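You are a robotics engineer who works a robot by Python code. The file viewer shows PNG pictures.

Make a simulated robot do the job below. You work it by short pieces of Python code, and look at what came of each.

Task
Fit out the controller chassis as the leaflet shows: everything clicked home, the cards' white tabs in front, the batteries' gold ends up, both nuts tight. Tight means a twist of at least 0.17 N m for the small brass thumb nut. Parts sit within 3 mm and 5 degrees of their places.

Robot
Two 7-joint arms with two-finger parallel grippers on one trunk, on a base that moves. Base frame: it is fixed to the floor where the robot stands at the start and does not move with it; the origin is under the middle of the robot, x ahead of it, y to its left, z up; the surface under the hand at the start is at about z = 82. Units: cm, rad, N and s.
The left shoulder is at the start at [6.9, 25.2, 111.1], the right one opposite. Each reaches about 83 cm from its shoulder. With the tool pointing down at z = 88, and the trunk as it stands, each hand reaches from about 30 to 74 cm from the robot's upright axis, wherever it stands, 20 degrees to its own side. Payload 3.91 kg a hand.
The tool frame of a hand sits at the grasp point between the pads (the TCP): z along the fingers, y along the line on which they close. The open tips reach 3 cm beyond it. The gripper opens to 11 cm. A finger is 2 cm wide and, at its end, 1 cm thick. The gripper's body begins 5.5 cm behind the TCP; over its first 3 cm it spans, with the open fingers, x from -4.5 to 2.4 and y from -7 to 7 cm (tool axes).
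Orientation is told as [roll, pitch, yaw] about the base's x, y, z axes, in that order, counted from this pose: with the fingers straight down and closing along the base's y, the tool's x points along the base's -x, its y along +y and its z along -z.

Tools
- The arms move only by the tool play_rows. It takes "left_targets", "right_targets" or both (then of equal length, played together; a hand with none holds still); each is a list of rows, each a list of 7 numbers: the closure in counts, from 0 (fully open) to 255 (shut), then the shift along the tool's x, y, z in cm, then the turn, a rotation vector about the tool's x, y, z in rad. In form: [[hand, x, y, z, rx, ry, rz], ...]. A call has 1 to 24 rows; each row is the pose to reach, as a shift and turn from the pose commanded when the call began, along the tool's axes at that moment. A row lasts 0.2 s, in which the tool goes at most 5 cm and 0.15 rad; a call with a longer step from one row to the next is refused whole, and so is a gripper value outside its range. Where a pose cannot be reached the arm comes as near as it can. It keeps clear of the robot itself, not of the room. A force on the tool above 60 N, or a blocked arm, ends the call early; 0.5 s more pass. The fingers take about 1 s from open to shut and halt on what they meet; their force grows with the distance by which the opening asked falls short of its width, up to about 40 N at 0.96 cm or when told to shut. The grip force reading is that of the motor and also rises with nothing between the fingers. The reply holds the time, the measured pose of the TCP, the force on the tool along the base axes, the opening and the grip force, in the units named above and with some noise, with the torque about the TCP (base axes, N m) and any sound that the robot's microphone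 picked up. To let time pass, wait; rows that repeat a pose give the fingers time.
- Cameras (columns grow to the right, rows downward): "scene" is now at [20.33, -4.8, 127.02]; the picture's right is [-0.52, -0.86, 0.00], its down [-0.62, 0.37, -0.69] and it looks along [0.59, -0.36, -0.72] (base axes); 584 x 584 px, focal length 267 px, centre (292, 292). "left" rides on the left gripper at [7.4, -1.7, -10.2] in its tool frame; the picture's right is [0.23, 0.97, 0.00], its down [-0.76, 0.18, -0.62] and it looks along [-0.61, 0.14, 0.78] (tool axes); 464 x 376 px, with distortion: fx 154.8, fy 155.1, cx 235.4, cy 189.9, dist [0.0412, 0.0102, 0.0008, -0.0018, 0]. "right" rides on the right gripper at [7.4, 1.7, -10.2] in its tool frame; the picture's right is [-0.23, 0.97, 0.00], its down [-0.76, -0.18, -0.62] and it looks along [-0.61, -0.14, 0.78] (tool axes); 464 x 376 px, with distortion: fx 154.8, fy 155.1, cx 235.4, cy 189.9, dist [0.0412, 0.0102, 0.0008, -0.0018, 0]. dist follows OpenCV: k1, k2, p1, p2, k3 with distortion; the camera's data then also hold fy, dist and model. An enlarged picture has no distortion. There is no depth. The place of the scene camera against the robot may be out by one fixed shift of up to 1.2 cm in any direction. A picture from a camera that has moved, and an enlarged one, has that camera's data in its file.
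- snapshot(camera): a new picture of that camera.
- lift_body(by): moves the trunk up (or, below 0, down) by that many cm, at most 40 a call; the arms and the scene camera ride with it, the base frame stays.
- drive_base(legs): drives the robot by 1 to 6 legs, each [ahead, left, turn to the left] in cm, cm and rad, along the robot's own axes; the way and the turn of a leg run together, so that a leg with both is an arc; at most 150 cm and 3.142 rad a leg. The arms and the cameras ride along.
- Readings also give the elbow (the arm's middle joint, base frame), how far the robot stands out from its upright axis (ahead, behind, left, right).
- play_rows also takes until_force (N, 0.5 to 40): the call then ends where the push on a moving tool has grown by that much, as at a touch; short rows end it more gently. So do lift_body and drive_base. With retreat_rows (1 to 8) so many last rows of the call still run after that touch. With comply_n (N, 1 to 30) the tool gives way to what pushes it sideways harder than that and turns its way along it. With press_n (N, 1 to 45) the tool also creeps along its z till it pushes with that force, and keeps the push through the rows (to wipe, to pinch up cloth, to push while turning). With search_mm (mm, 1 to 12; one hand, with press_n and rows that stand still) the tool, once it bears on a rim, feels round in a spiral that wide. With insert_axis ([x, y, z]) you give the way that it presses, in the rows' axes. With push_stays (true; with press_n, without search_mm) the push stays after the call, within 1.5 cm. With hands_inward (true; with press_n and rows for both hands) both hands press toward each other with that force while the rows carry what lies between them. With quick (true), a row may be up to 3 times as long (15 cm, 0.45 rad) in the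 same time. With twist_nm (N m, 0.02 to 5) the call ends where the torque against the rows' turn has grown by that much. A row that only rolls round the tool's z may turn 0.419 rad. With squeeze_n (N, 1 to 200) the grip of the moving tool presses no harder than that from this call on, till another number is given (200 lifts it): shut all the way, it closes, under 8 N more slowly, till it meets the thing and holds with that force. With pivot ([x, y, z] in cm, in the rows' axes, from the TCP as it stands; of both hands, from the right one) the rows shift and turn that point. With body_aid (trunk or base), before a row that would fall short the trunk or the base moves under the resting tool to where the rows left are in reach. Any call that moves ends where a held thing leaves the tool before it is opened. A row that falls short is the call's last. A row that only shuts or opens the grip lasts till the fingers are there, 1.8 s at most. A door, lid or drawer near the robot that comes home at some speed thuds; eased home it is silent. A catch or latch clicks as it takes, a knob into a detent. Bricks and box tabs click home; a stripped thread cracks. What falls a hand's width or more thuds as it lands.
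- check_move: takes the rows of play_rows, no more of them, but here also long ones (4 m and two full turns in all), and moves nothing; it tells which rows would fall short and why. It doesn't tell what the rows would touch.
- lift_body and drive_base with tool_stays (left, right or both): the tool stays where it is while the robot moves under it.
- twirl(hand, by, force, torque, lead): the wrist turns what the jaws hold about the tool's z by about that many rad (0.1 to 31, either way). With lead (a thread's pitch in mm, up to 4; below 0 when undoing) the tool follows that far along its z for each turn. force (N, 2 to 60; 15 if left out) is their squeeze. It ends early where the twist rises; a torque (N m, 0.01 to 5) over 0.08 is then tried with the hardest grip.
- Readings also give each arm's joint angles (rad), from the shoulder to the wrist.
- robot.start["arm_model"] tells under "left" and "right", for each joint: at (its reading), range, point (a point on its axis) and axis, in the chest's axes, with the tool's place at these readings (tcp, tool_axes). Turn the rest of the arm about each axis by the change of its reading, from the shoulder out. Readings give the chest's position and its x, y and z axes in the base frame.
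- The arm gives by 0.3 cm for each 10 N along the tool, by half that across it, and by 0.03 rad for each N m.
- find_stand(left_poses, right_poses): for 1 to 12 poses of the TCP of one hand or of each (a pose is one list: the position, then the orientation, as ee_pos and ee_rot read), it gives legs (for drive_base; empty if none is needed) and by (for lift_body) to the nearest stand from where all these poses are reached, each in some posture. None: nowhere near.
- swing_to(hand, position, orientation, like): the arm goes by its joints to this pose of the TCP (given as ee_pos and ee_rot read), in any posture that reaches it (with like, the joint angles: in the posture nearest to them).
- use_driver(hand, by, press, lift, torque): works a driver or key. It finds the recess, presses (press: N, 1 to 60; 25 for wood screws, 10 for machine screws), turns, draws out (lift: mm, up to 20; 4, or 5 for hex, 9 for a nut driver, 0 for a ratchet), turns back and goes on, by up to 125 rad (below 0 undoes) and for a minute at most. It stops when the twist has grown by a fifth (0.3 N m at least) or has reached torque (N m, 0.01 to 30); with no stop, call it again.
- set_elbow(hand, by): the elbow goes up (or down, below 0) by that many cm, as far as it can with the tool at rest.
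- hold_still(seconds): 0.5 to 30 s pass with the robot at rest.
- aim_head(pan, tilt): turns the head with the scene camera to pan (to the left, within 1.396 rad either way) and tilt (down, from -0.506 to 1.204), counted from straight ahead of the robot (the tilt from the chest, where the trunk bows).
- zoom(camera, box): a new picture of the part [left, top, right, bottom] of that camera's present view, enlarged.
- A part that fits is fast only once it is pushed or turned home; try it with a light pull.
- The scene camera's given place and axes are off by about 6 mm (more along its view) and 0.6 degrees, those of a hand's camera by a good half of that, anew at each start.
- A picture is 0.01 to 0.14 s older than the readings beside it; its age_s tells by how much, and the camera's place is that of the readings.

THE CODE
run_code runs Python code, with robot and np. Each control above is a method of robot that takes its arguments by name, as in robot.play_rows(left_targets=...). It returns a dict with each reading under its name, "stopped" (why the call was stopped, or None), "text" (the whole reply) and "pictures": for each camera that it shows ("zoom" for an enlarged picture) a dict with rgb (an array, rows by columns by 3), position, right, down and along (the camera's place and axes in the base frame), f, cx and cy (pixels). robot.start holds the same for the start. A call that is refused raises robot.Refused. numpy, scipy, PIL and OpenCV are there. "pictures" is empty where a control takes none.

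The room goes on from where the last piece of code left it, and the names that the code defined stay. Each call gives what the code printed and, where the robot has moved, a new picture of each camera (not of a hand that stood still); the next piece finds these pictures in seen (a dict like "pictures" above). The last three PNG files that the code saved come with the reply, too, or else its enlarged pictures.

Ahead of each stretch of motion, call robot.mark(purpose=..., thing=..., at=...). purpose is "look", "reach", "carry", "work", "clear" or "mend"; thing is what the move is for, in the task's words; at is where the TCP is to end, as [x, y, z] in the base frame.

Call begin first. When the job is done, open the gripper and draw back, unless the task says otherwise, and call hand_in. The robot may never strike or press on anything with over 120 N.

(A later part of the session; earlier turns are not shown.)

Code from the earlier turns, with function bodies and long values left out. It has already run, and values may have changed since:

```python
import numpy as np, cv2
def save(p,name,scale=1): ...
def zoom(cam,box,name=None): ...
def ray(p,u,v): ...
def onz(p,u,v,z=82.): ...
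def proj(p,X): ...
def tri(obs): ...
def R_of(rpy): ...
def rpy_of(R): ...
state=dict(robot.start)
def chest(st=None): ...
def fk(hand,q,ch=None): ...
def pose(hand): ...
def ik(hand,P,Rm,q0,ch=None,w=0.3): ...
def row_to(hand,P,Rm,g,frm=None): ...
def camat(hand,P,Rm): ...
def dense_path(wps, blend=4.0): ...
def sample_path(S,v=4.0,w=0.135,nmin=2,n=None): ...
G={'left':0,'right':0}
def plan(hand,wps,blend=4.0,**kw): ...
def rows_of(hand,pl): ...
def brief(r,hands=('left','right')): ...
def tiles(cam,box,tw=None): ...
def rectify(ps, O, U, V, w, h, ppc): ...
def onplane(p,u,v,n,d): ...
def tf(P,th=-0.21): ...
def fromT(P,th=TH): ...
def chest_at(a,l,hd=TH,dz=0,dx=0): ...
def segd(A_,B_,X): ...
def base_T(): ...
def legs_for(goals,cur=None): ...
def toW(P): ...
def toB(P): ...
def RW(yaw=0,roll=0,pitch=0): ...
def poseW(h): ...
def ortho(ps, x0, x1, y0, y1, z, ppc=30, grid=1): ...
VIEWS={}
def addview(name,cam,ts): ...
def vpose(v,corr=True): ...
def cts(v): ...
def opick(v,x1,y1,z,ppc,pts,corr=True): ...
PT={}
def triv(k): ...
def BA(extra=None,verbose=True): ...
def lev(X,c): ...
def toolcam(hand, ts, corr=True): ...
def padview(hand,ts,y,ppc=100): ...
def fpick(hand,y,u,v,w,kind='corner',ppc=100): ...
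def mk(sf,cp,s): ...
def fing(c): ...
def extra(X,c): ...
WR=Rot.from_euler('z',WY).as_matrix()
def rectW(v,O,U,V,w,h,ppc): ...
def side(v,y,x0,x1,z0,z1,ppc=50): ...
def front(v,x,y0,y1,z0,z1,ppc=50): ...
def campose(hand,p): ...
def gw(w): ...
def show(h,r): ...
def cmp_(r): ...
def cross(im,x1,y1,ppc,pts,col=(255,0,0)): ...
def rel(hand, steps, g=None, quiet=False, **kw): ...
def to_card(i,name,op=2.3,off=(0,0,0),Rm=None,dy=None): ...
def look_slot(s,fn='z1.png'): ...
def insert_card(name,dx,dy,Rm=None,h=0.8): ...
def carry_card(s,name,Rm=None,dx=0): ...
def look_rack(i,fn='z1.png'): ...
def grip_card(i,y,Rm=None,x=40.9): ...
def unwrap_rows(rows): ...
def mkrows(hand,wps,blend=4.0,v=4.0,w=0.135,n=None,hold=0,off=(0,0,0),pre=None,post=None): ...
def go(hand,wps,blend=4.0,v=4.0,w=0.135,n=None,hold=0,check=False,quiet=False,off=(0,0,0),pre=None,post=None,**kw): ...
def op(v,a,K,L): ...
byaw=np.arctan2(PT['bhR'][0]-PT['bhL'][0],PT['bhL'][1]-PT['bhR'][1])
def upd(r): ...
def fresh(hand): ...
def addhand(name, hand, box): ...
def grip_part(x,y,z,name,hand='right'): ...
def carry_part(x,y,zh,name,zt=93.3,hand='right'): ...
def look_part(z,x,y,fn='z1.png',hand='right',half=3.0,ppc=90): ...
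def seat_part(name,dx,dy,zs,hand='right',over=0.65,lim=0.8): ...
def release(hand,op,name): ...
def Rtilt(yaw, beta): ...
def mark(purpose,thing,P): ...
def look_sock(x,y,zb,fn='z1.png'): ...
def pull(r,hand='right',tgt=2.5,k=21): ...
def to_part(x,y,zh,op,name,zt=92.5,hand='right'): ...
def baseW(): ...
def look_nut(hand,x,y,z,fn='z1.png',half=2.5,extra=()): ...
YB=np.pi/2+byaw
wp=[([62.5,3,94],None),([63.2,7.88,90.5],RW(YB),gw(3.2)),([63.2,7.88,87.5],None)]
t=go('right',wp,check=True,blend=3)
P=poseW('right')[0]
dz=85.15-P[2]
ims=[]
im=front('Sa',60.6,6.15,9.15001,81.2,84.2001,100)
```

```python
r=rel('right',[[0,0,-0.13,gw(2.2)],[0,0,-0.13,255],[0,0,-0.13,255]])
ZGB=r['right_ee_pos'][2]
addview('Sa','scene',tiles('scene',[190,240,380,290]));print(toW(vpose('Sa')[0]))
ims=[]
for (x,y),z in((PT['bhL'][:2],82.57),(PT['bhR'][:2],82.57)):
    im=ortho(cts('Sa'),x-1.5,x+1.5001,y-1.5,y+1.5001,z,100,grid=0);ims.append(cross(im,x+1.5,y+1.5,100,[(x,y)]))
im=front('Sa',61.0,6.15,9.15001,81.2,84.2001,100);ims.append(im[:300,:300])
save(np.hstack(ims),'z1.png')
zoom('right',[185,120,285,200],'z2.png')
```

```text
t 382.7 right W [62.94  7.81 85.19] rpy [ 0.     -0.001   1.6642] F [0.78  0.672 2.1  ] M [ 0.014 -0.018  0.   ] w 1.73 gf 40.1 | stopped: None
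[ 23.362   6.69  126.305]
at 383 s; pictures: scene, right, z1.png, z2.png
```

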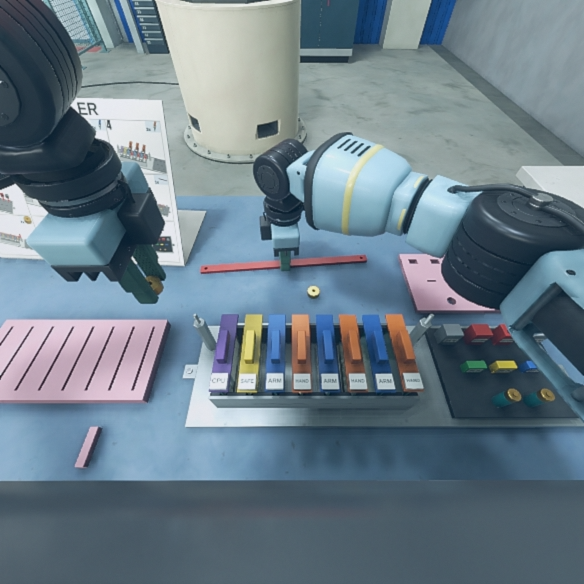

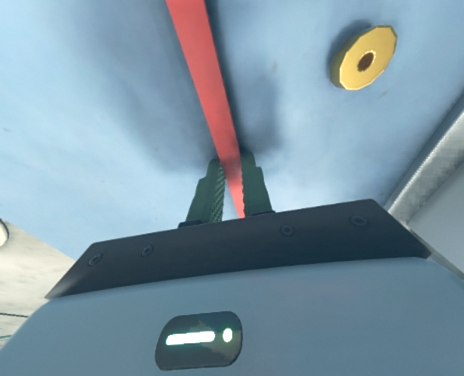

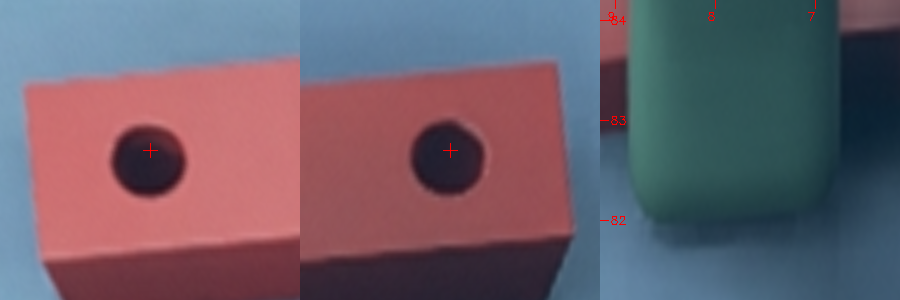

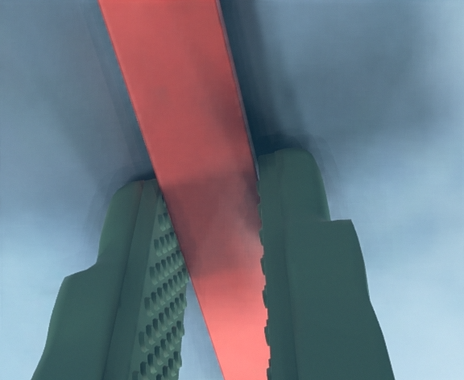

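```python
fresh('right');P=poseW('right')[0];print(poseW('right'))
yb=np.arctan2(64.54-61.30,24.92+9.07);print(yb)
yaw=poseW('right')[1][2]-yb
wp=[([P[0],P[1],88.5],None),([P[0]-5,P[1]-1.2,98.3],None),([47,3.8,98.6],RW(yaw)),([43.28,3.22,97.5],None)]
t=go('right',wp,check=True,blend=3,v=3)
assert 'every row' in t
mark('carry','red bar',[43.28,3.22,94.3])
r=go('right',wp,blend=3,v=3,hold=1)
print(state['right_joint angles'])
def look_bar(zt,fn='z1.png',zb=93.24):
    addview('Sa','scene',tiles('scene',[165,280,225,345])+tiles('scene',[400,280,460,345])+tiles('scene',[285,290,345,350]));print(toW(vpose('Sa')[0]))
    rows=[]
    for z in (zt,zb):
        ims=[]
        for (x,y) in((43.18,20.41),(43.18,3.33),(43.18,-13.76)):
            im=ortho(cts('Sa'),x-2.5,x+2.5001,y-2.5,y+2.5001,z,80,grid=0);ims.append(cross(im,x+2.5,y+2.5,80,[(x,y)]))
        rows.append(np.hstack(ims))
    save(np.vstack(rows),fn)
ZT=poseW('right')[0][2]-2.55;print(ZT)
look_bar(ZT)
```

```text
(array([62.941,  7.808, 85.19 ]), array([ 0.   , -0.001,  1.664]))
0.09503500843761159
12 every row is in reach
t 385.5 right W [43.42  3.18 97.48] rpy [ 0.003  -0.001   1.5752] F [-0.409 -0.493 -0.4  ] M [-0.014  0.018 -0.03 ] w 1.73 gf 39.8 | stopped: None
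   cam-pose [43.425  3.176 97.48 ] [ 0.003 -0.001  1.575]
[2.124, 0.344, -1.478, 1.962, 1.662, -1.651, 0.047]
94.93
[ 23.231   6.683 126.705]
at 385 s; pictures: scene, right, z1.png
```

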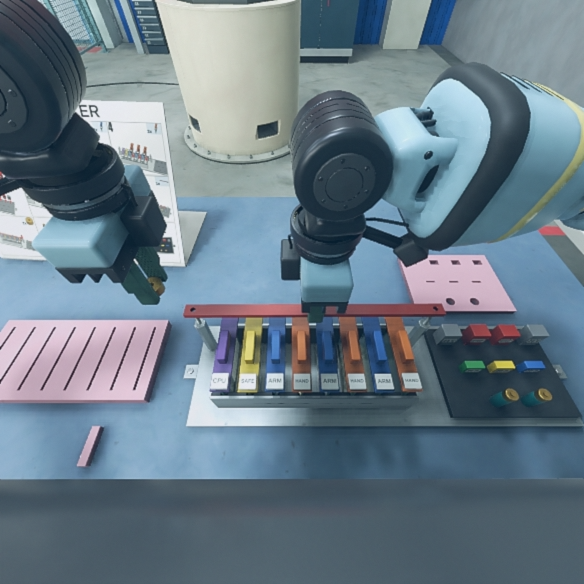

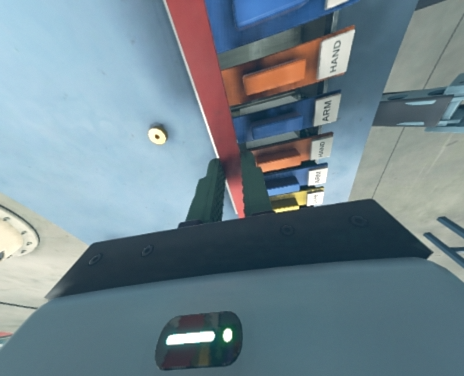

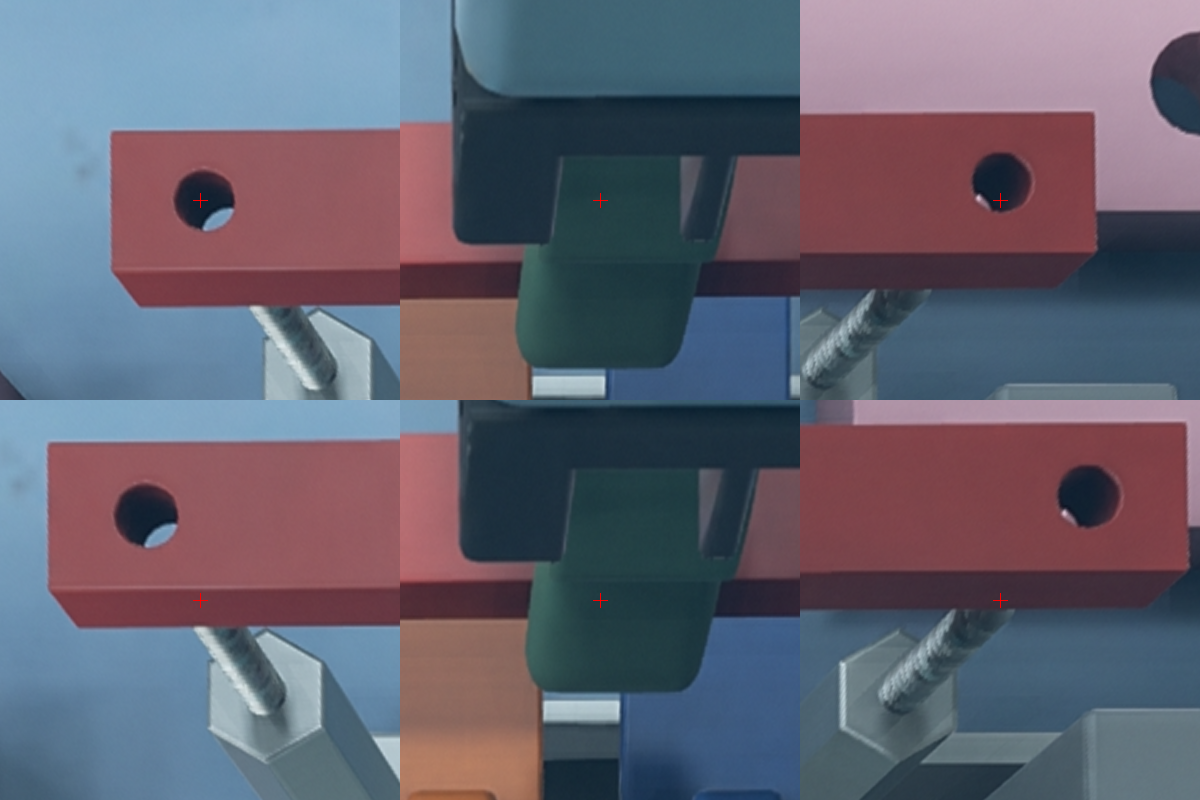

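```python
def look_bar2(zt,fn='z2.png'):
    ims=[]
    for (x,y) in((43.18,20.41),(43.18,-13.76)):
        for z in (91.0,zt):
            im=ortho(cts('Sa'),x-1.5,x+1.5001,y-1.5,y+1.5001,z,100,grid=0);ims.append(cross(im,x+1.5,y+1.5,100,[(x,y)]))
    save(np.hstack(ims),fn)
look_bar2(ZT,'z1.png')
addhand('La','left',[195,115,275,220]);print(VIEWS['La']['dcam'],toW(vpose('La')[0]))
ims=[]
for z in (91.0,ZT):
    im=ortho(cts('La'),41.18,45.18001,8,23.0001,z,80,grid=0);ims.append(cross(im,45.18,23,80,[(43.18,20.41),(43.18,14),(43.18,10)]))
save(np.vstack(ims),'z2.png')
addhand('Ra','right',[150,0,330,215]);print(VIEWS['Ra']['dcam'],toW(vpose('Ra')[0]))
ims=[]
for z in (90.9,ZT):
    im=ortho(cts('Ra'),39.5,46.0001,-8,12.0001,z,60,grid=1);ims.append(cross(im,46,12,60,[(43.18,-5),(43.18,3.33),(43.18,10)]))
save(np.vstack(ims),'z3.png')
```

```text
[-0.016 -0.037 -0.053] [ 41.564  30.581 112.575]
[-0.081  0.091  0.059] [ 41.682  -3.577 106.993]
at 385 s; pictures: z1.png, z2.png, z3.png
```

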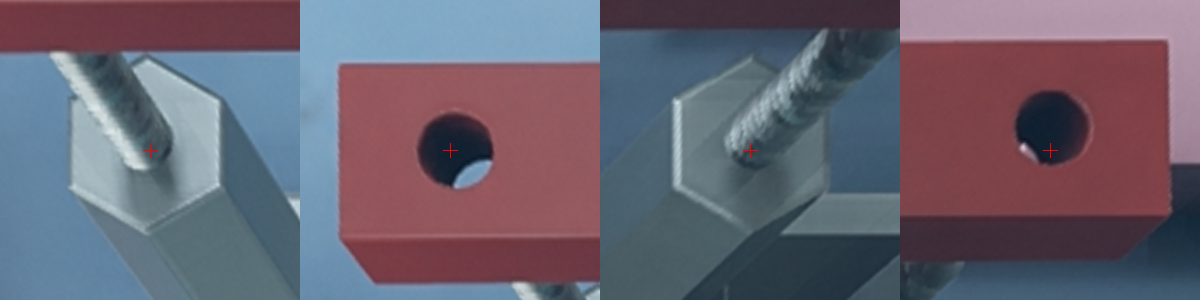

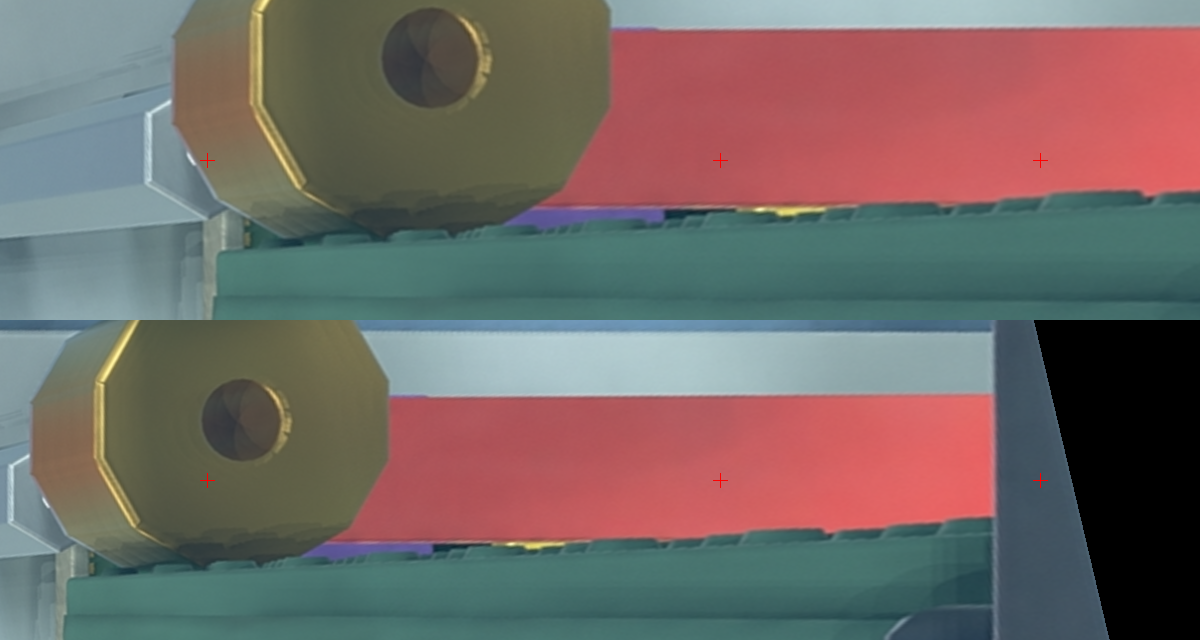

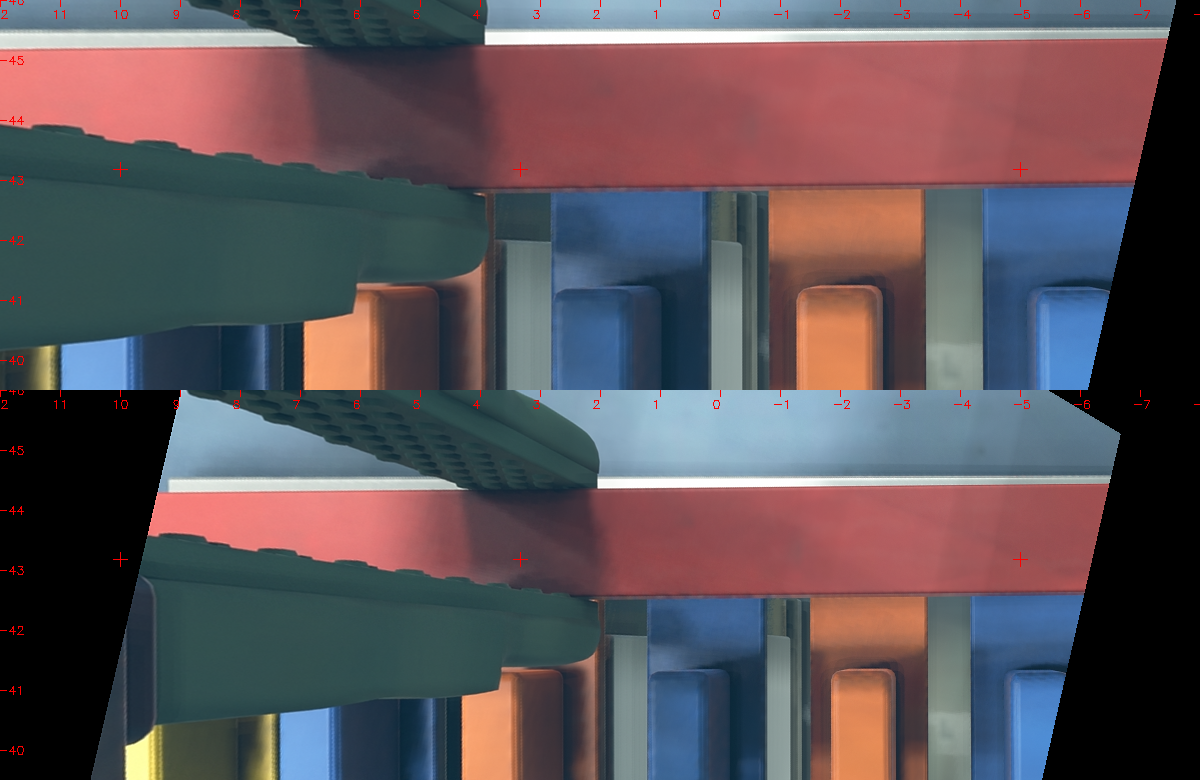

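```python
def relr(hand,steps,**kw):
    # steps: cumulative [dx,dy,dz,rx,ry,rz] in W
    p0,r0=pose(hand);rows=[]
    for s in steps:
        gg=int(s[6]) if len(s)>6 else G[hand]
        rows.append([gg]+[float(x) for x in r0.T@(WR@np.array(s[:3],float))]+[float(x) for x in r0.T@(WR@np.array(s[3:6],float))])
    r=upd(robot.play_rows(**{hand+'_targets':rows},**kw));G[hand]=rows[-1][0];show(hand,r);return r
r=relr('right',[[-0.065,0.06,-0.3,0,0,-0.0055],[-0.065,0.06,-0.65,0,0,-0.0055],[-0.065,0.06,-0.65,0,0,-0.0055]])
fresh('right');ZT=94.91-0.65
look_bar(ZT,'z2.png');look_bar2(ZT,'z1.png')
```

```text
t 386.3 right W [43.35  3.34 96.78] rpy [ 0.003  -0.003   1.5682] F [ 0.078  0.118 -1.1  ] M [-0.031  0.004  0.   ] w 1.73 gf 40.1 | stopped: None
[ 23.231   6.683 126.705]
at 386 s; pictures: scene, right, z2.png, z1.png
```

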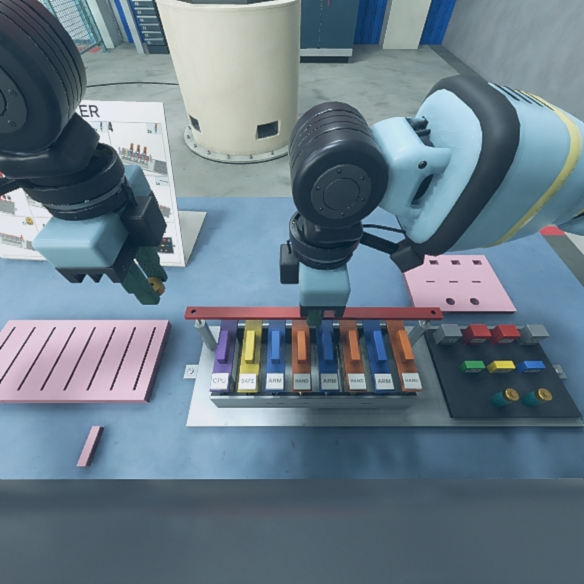

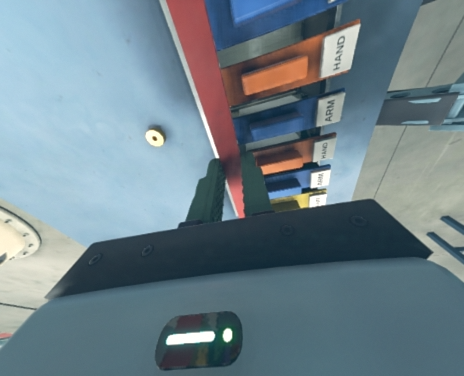

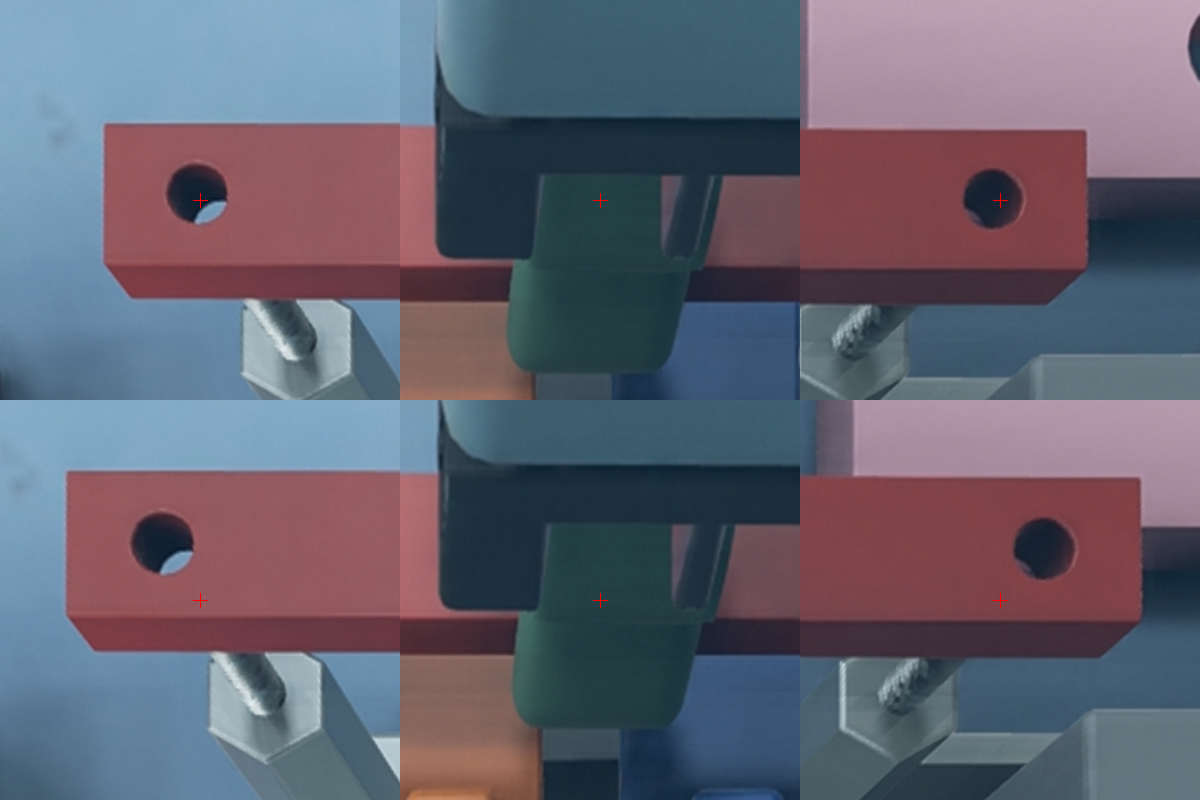

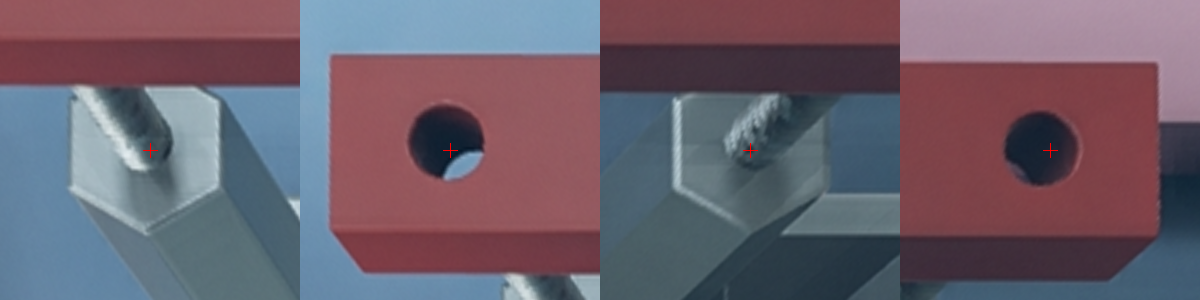

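```python
zs=np.arange(0.1,2.75,0.24)
r=relr('right',[[-0.045,-0.04,-z,0,0,0.001] for z in zs],until_force=2.5)
fresh('right');ZT=poseW('right')[0][2]-2.54;print(ZT)
look_bar(ZT,'z2.png',zb=91.75)
```

```text
t 389.3 right W [43.3   3.19 94.43] rpy [ 0.003  -0.002   1.5682] F [ 0.23   0.864 -0.8  ] M [-0.022  0.006 -0.02 ] w 1.73 gf 39.8 | stopped: stopped in row 12 (right hand): the force on the tool changed by as much as was asked; the commanded pose now lies on the row's line, as far along as the tool got
  | stopped in row 12 (right hand): the force on the tool changed by as much as was asked; the commanded pose now lies on the row's line, as far along as the tool got
91.89
[ 23.221   6.681 126.715]
at 389 s; pictures: scene, right, z2.png
```

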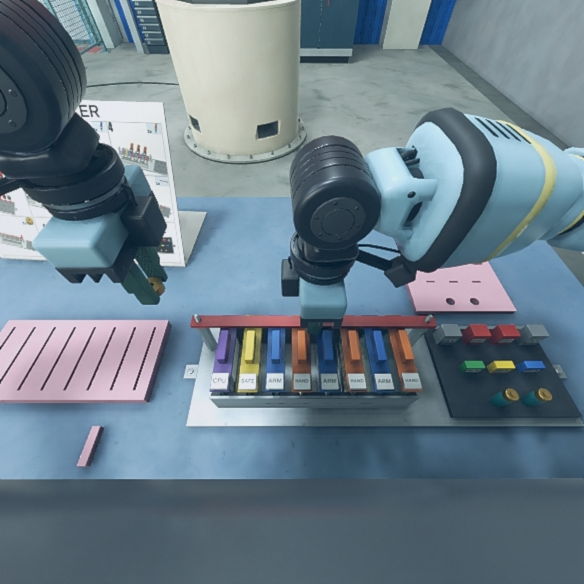

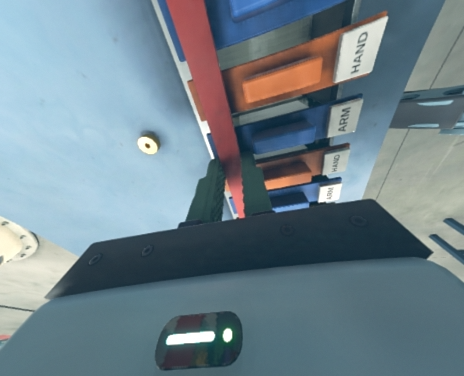

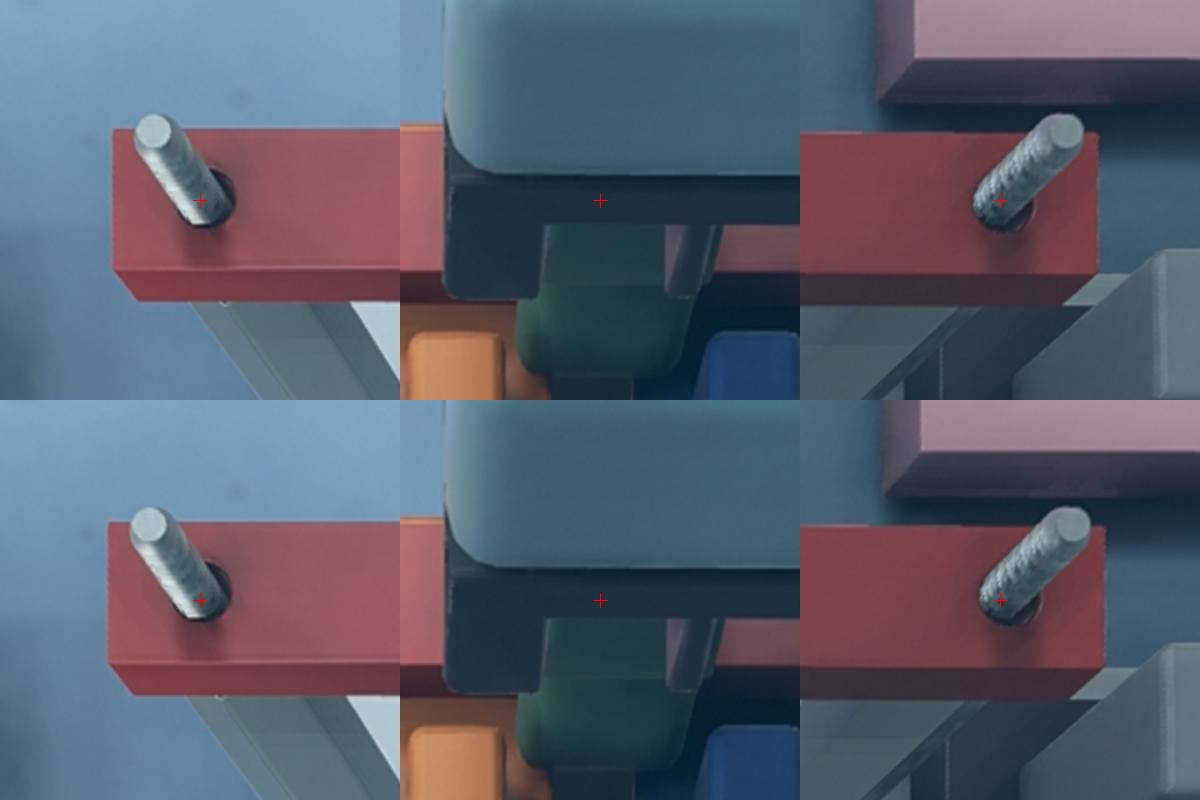

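```python
r=rel('right',[[0,0.03,-0.1]])
r=release('right',2.2,'red bar')
look_bar(91.78,'z2.png',zb=93.24)
```

```text
t 389.7 right W [43.23  3.23 94.47] rpy [ 0.003  -0.002   1.5682] F [-1.337  0.541  1.   ] M [0.129 0.016 0.08 ] w 1.73 gf 39.7 | stopped: None
t 390.2 right W [43.37  3.16 94.31] rpy [ 0.003  -0.002   1.5682] F [0.294 0.061 0.4  ] M [-0.024  0.016  0.04 ] w 2.2 gf 0.0 | stopped: None
[ 23.231   6.683 126.705]
at 390 s; pictures: scene, right, z2.png
```

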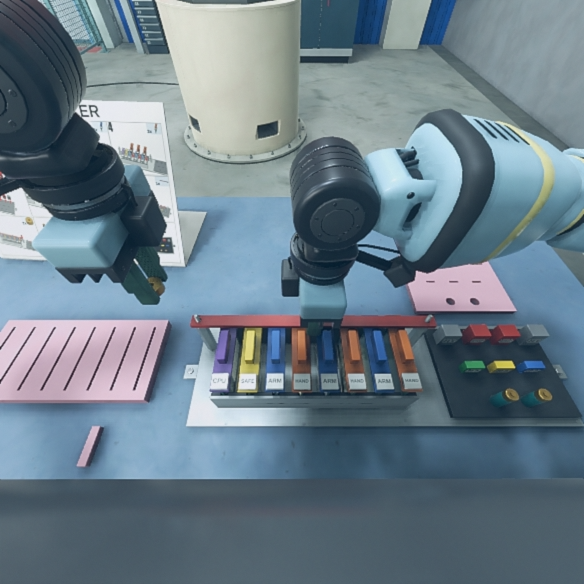

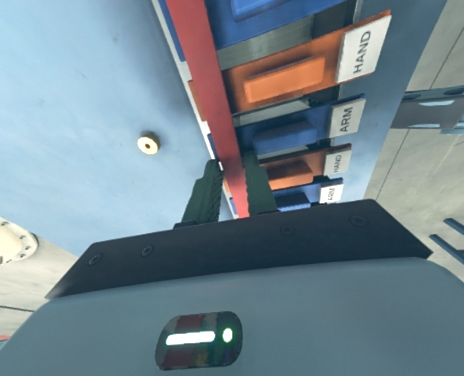

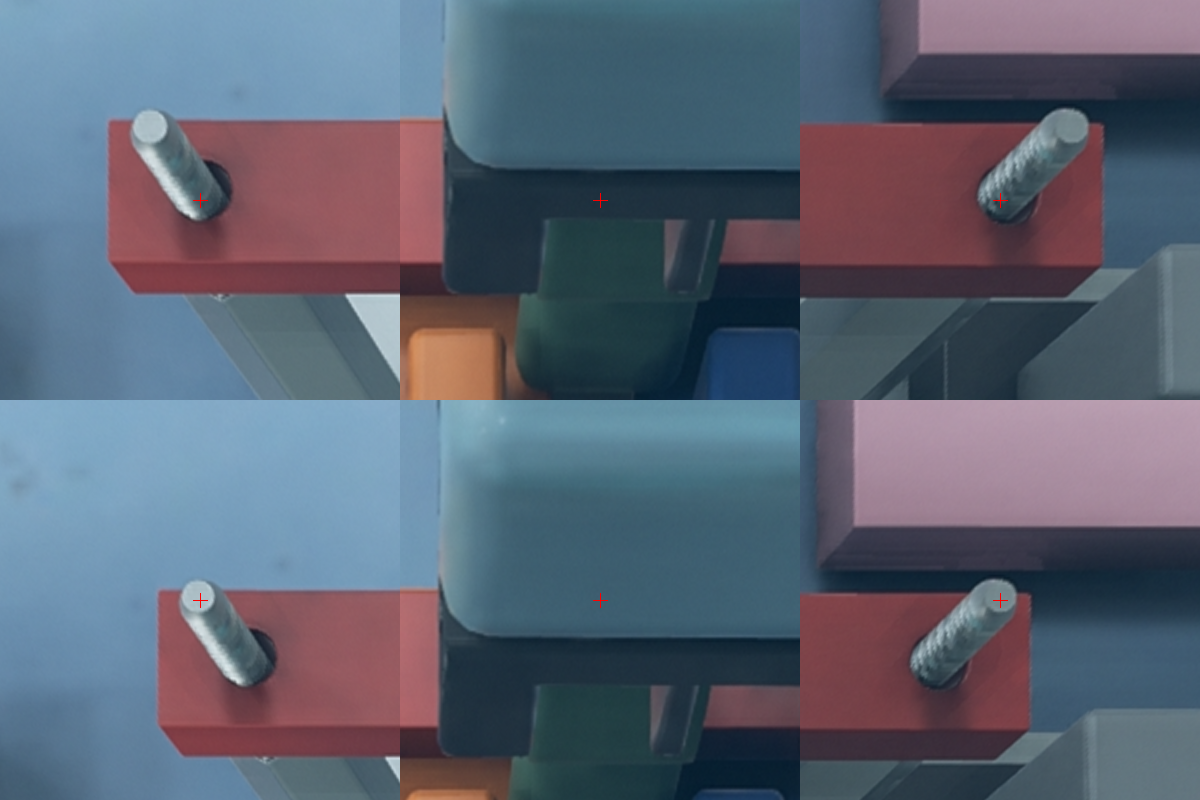

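```python
fresh('right');P=poseW('right')[0]
mark('clear','red bar',[P[0],P[1],97.3])
r=rel('right',[[0,0,0.8],[0,0,2.9]])
Y1=np.radians(76.5)
wp=[([51,2.5,97.8],None),([54.93,2.07,93.5],RW(Y1),gw(4.0)),([54.93,2.07,88.2],None)]
mark('reach','near brass thumb nut',[54.93,2.07,85.4])
r=go('right',wp,blend=3,v=3.5)
look_nut('right',*poseW('right')[0][:2],83.45)
```

```text
t 391.1 right W [43.31  3.22 97.15] rpy [ 0.003  -0.003   1.5682] F [-0.919 -0.496  0.3  ] M [-0.027 -0.016  0.05 ] w 2.2 gf 0.1 | stopped: None
t 392.9 right W [54.79  1.89 88.49] rpy [0.001  0.002  1.3332] F [-0.216  0.057  0.6  ] M [0.008 0.012 0.03 ] w 4.03 gf 0.1 | stopped: None
   cam-pose [54.79   1.887 88.49 ] [0.001 0.002 1.333]
dcam [0.145 0.014 0.003] cam [51.477 -4.214 98.026] pose [54.79   1.887 88.49 ] [0.001 0.002 1.333]
scene [ 23.158   6.688 126.905]
at 393 s; pictures: scene, right, z1.png
```

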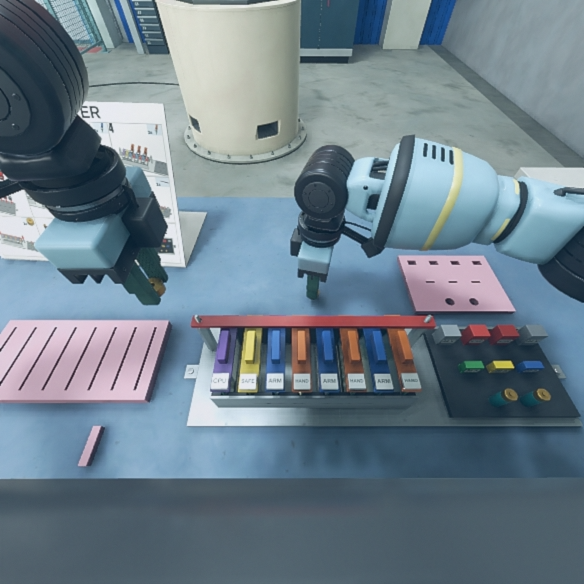

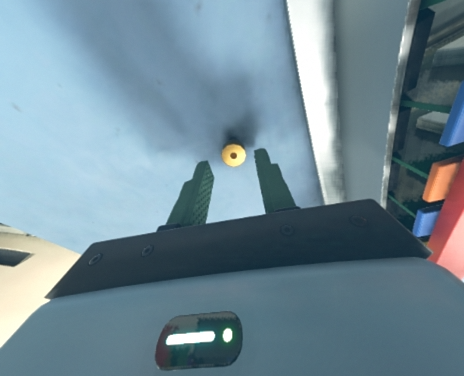

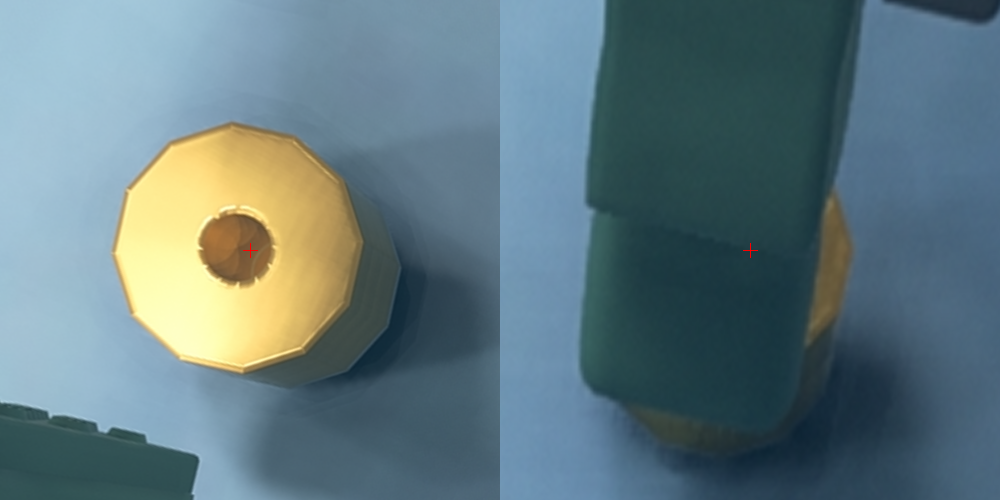

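```python
r=rel('right',[[0.02,0.09,-1.1],[0.02,0.09,-2.2],[0.02,0.09,-2.9,gw(3.6)],[0.02,0.09,-2.9,gw(3.3)]])
look_nut('right',*poseW('right')[0][:2],poseW('right')[0][2]-1.95)
im=front('Sa',52.1,0.5,5.0001,81,85.5001,100);save(im,'z2.png')
```

```text
t 394.6 right W [55.04  1.87 85.48] rpy [-0.005  -0.001   1.3332] F [0.449 0.297 0.2  ] M [-0.033  0.014 -0.03 ] w 3.34 gf 0.1 | stopped: None
dcam [-0.156 -0.003 -0.017] cam [51.686 -4.227 95.006] pose [55.039  1.867 85.48 ] [-0.005 -0.001  1.333]
scene [ 23.231   6.683 126.705]
at 395 s; pictures: scene, right, z1.png, z2.png
```

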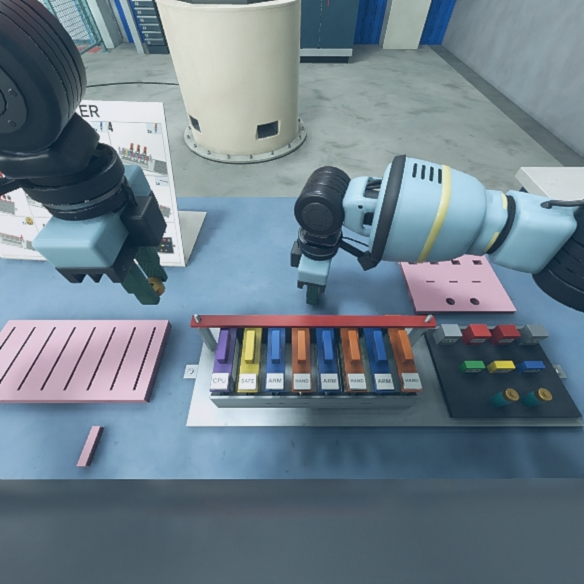

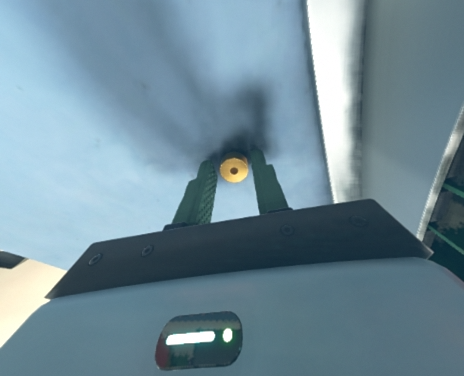

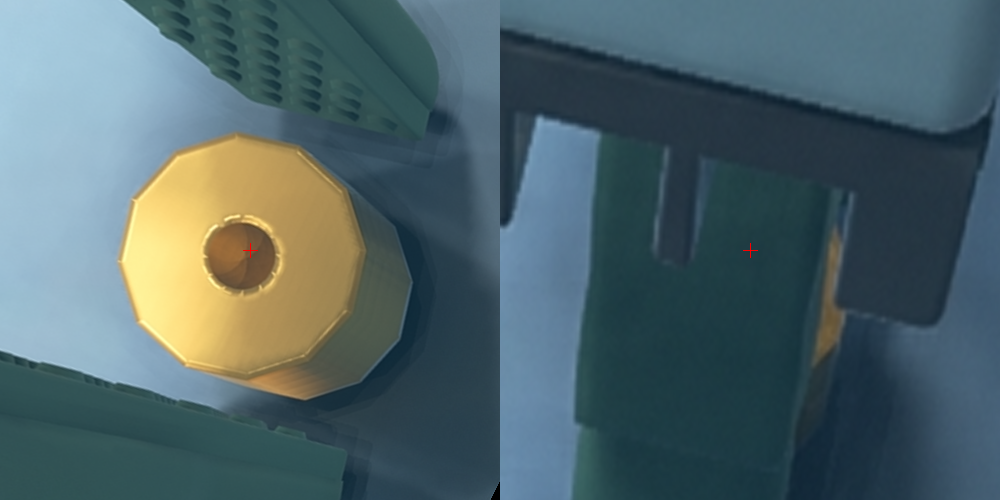

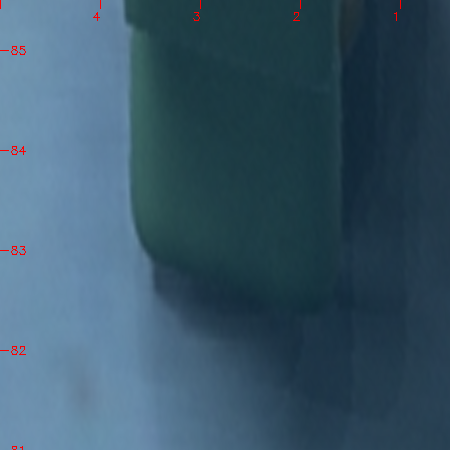

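```python
r=rel('right',[[-0.02,0.1,-0.1,gw(3.0)],[-0.02,0.1,-0.1,255],[-0.02,0.1,-0.1,255]])
look_nut('right',*poseW('right')[0][:2],poseW('right')[0][2]-1.95)
```

```text
t 395.5 right W [54.92  2.13 85.47] rpy [-0.005   0.001   1.3332] F [-0.429 -0.395  1.6  ] M [-0.041  0.002  0.01 ] w 2.23 gf 40.0 | stopped: None
dcam [-0.113 -0.02  -0.064] cam [51.565 -3.98  94.985] pose [54.924  2.129 85.47 ] [-0.005  0.001  1.333]
scene [ 23.231   6.683 126.705]
at 396 s; pictures: scene, right, z1.png
```

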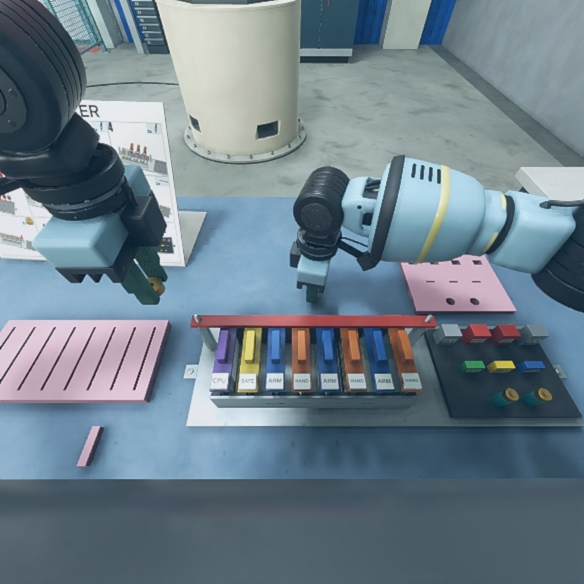

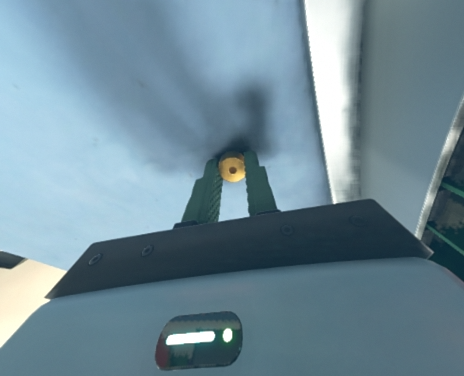

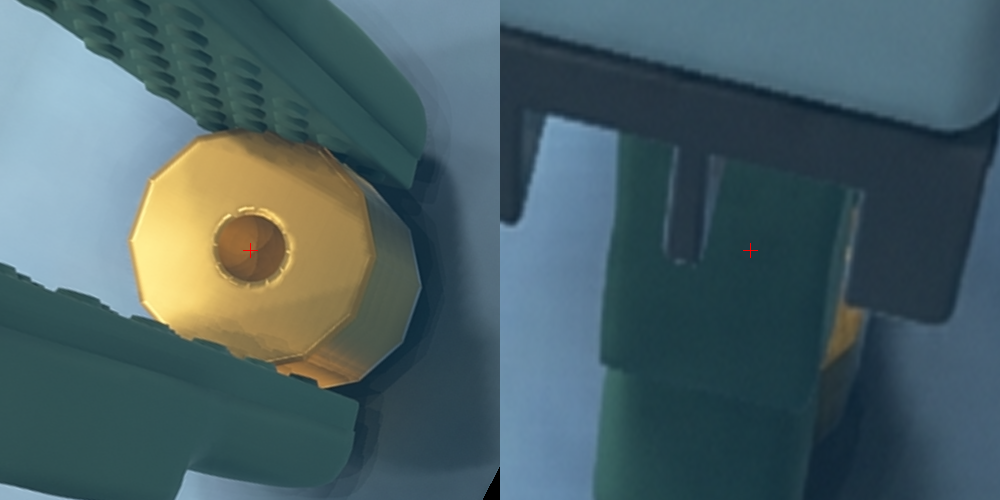

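```python
fresh('right');P=poseW('right')[0]
YR=np.radians(135)
wp=[([P[0],P[1],90],None),([50.5,-4,100.3],None),([43.33,-13.83,100.3],RW(YR))]
t=go('right',wp,check=True,blend=4,v=4)
assert 'every row' in t
mark('carry','near brass thumb nut',[43.33,-13.83,96.7])
r=go('right',wp,blend=4,v=4,hold=1)
print(r['text'])
def look_stud(hand,x,y,fn='z1.png',zs=(93.24,),half=2.0):
    v=hand[0].upper()+'a';P=poseW(hand)[0]
    addhand(v,hand,[200,110,270,195]);print('dcam',VIEWS[v]['dcam'],'cam',toW(vpose(v)[0]),'pose',*poseW(hand))
    c=proj(robot.snapshot(camera='scene')['pictures']['scene'],toB([x,y,95]))[0]
    addview('Sa','scene',tiles('scene',[c[0]-35,c[1]-35,c[0]+35,c[1]+35]));print('scene',toW(vpose('Sa')[0]))
    rows=[]
    for vv in (v,'Sa'):
        ims=[]
        for zz in list(zs)+[P[2]-1.98]:
            im=ortho(cts(vv),x-half,x+half+1e-4,y-half,y+half+1e-4,zz,100,grid=0)
            ims.append(cross(im,x+half,y+half,100,[(x,y)]))
        rows.append(np.hstack(ims))
    save(np.vstack(rows),fn)
    return c
c=look_stud('right',43.2,-13.75,zs=(91.78,93.24))
zoom('scene',[c[0]-40,c[1]-45,c[0]+40,c[1]+35],'z2.png')
```

```text
14 every row is in reach
t 398.7 right W [ 43.47 -13.77 100.17] rpy [ 0.005  -0.006   2.3572] F [-0.51  -0.003 -0.3  ] M [-0.01  -0.002 -0.01 ] w 2.23 gf 40.3 | stopped: None
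   cam-pose [ 43.473 -13.774 100.17 ] [ 0.005 -0.006  2.357]
time_s: 398.7
left_ee_pos: [64.88, -55.37, 102.84]
left_ee_rot: [0.003, -0.002, 1.373]
left_contact_force: [1.0, 1.4, 0.1]
left_moment: [0.01, -0.01, 0.0]
left_gripper_width: 2.39
left_grip_force: 40.2
left_joint angles: [2.34, 0.794, -1.534, 2.154, 1.855, -1.656, -0.188]
left_elbow: [67.77, -86.18, 118.44]
right_ee_pos: [72.08, -18.71, 100.17]
right_ee_rot: [0.005, -0.006, -0.988]
right_contact_force: [0.5, -0.1, -0.3]
right_moment: [0.01, 0.0, -0.01]
right_gripper_width: 2.23
right_grip_force: 40.3
right_joint angles: [2.105, 0.855, -1.356, 2.175, 1.737, -1.756, -1.019]
right_elbow: [87.43, 7.25, 113.16]
right joints allow a turn about the tool's z of: [4.014, -1.92]
trunk travel left (down, up): [-38.0, 13.4]
robot x, y, heading: [108.11, -46.59, 2.937]
stands out: [46.7, 29.8, 53.3, 55.3]
chest position: [102.86, -45.32, 112.53]
chest axes: [[-0.8597, 0.1783, -0.4787], [-0.2031, -0.9791, 0.0001], [-0.4687, 0.0973, 0.878]]
head pan, tilt: [0.0, 0.948]
dcam [ 0.015  0.131 -0.008] cam [ 47.011 -19.818 109.662] pose [ 43.473 -13.774 100.17 ] [ 0.005 -0.006  2.357]
scene [ 23.243   6.675 126.675]
at 399 s; pictures: scene, right, z1.png, z2.png
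```

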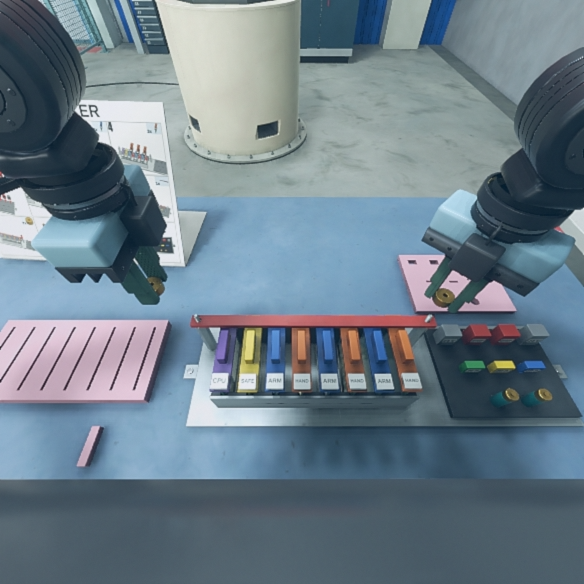

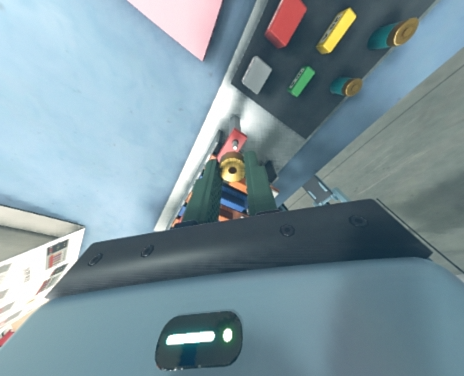

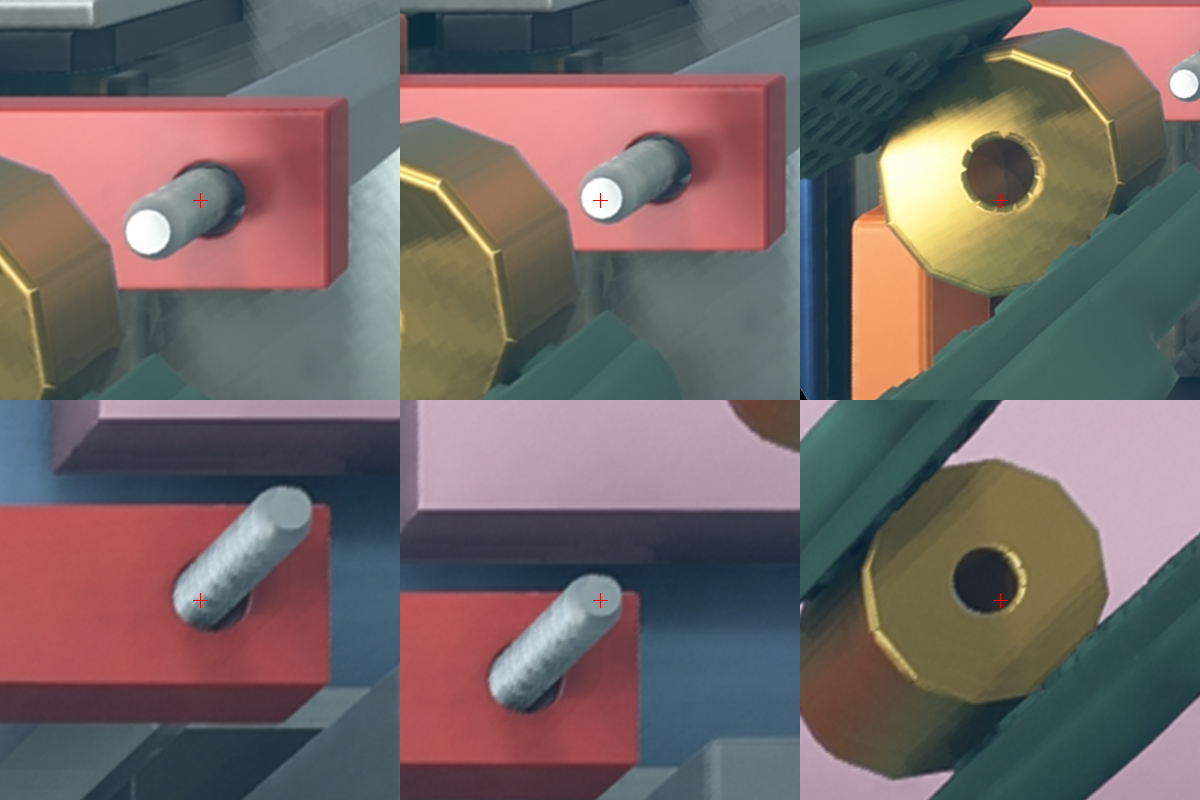

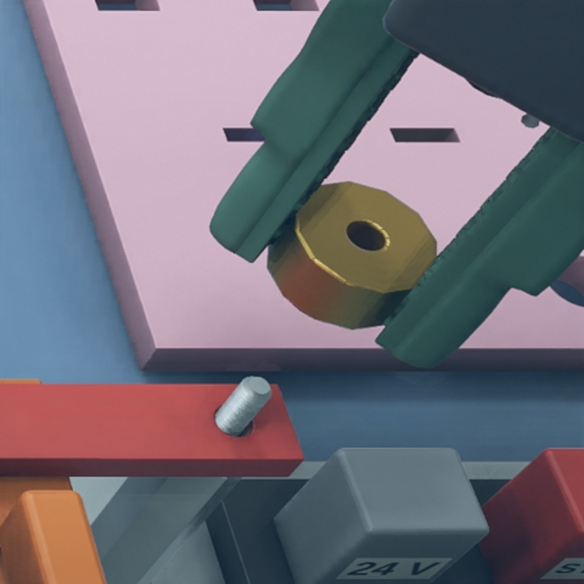

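```python
r=rel('right',[[-0.24,-0.06,-1.0],[-0.24,-0.06,-2.2],[-0.24,-0.06,-2.95],[-0.24,-0.06,-2.95]])
c=look_stud('right',43.2,-13.75,zs=(91.78,95.13))
zoom('scene',[c[0]-30,c[1]-30,c[0]+30,c[1]+30],'z2.png')
```

```text
t 399.7 right W [ 43.18 -13.64  97.19] rpy [-0.002   0.      2.3572] F [-0.28   0.861  0.1  ] M [0.   0.   0.01] w 2.23 gf 40.2 | stopped: None
dcam [-0.011 -0.246  0.067] cam [ 46.662 -19.683 106.704] pose [ 43.18  -13.641  97.19 ] [-0.002  0.     2.357]
scene [ 23.243   6.675 126.675]
at 400 s; pictures: scene, right, z1.png, z2.png
```

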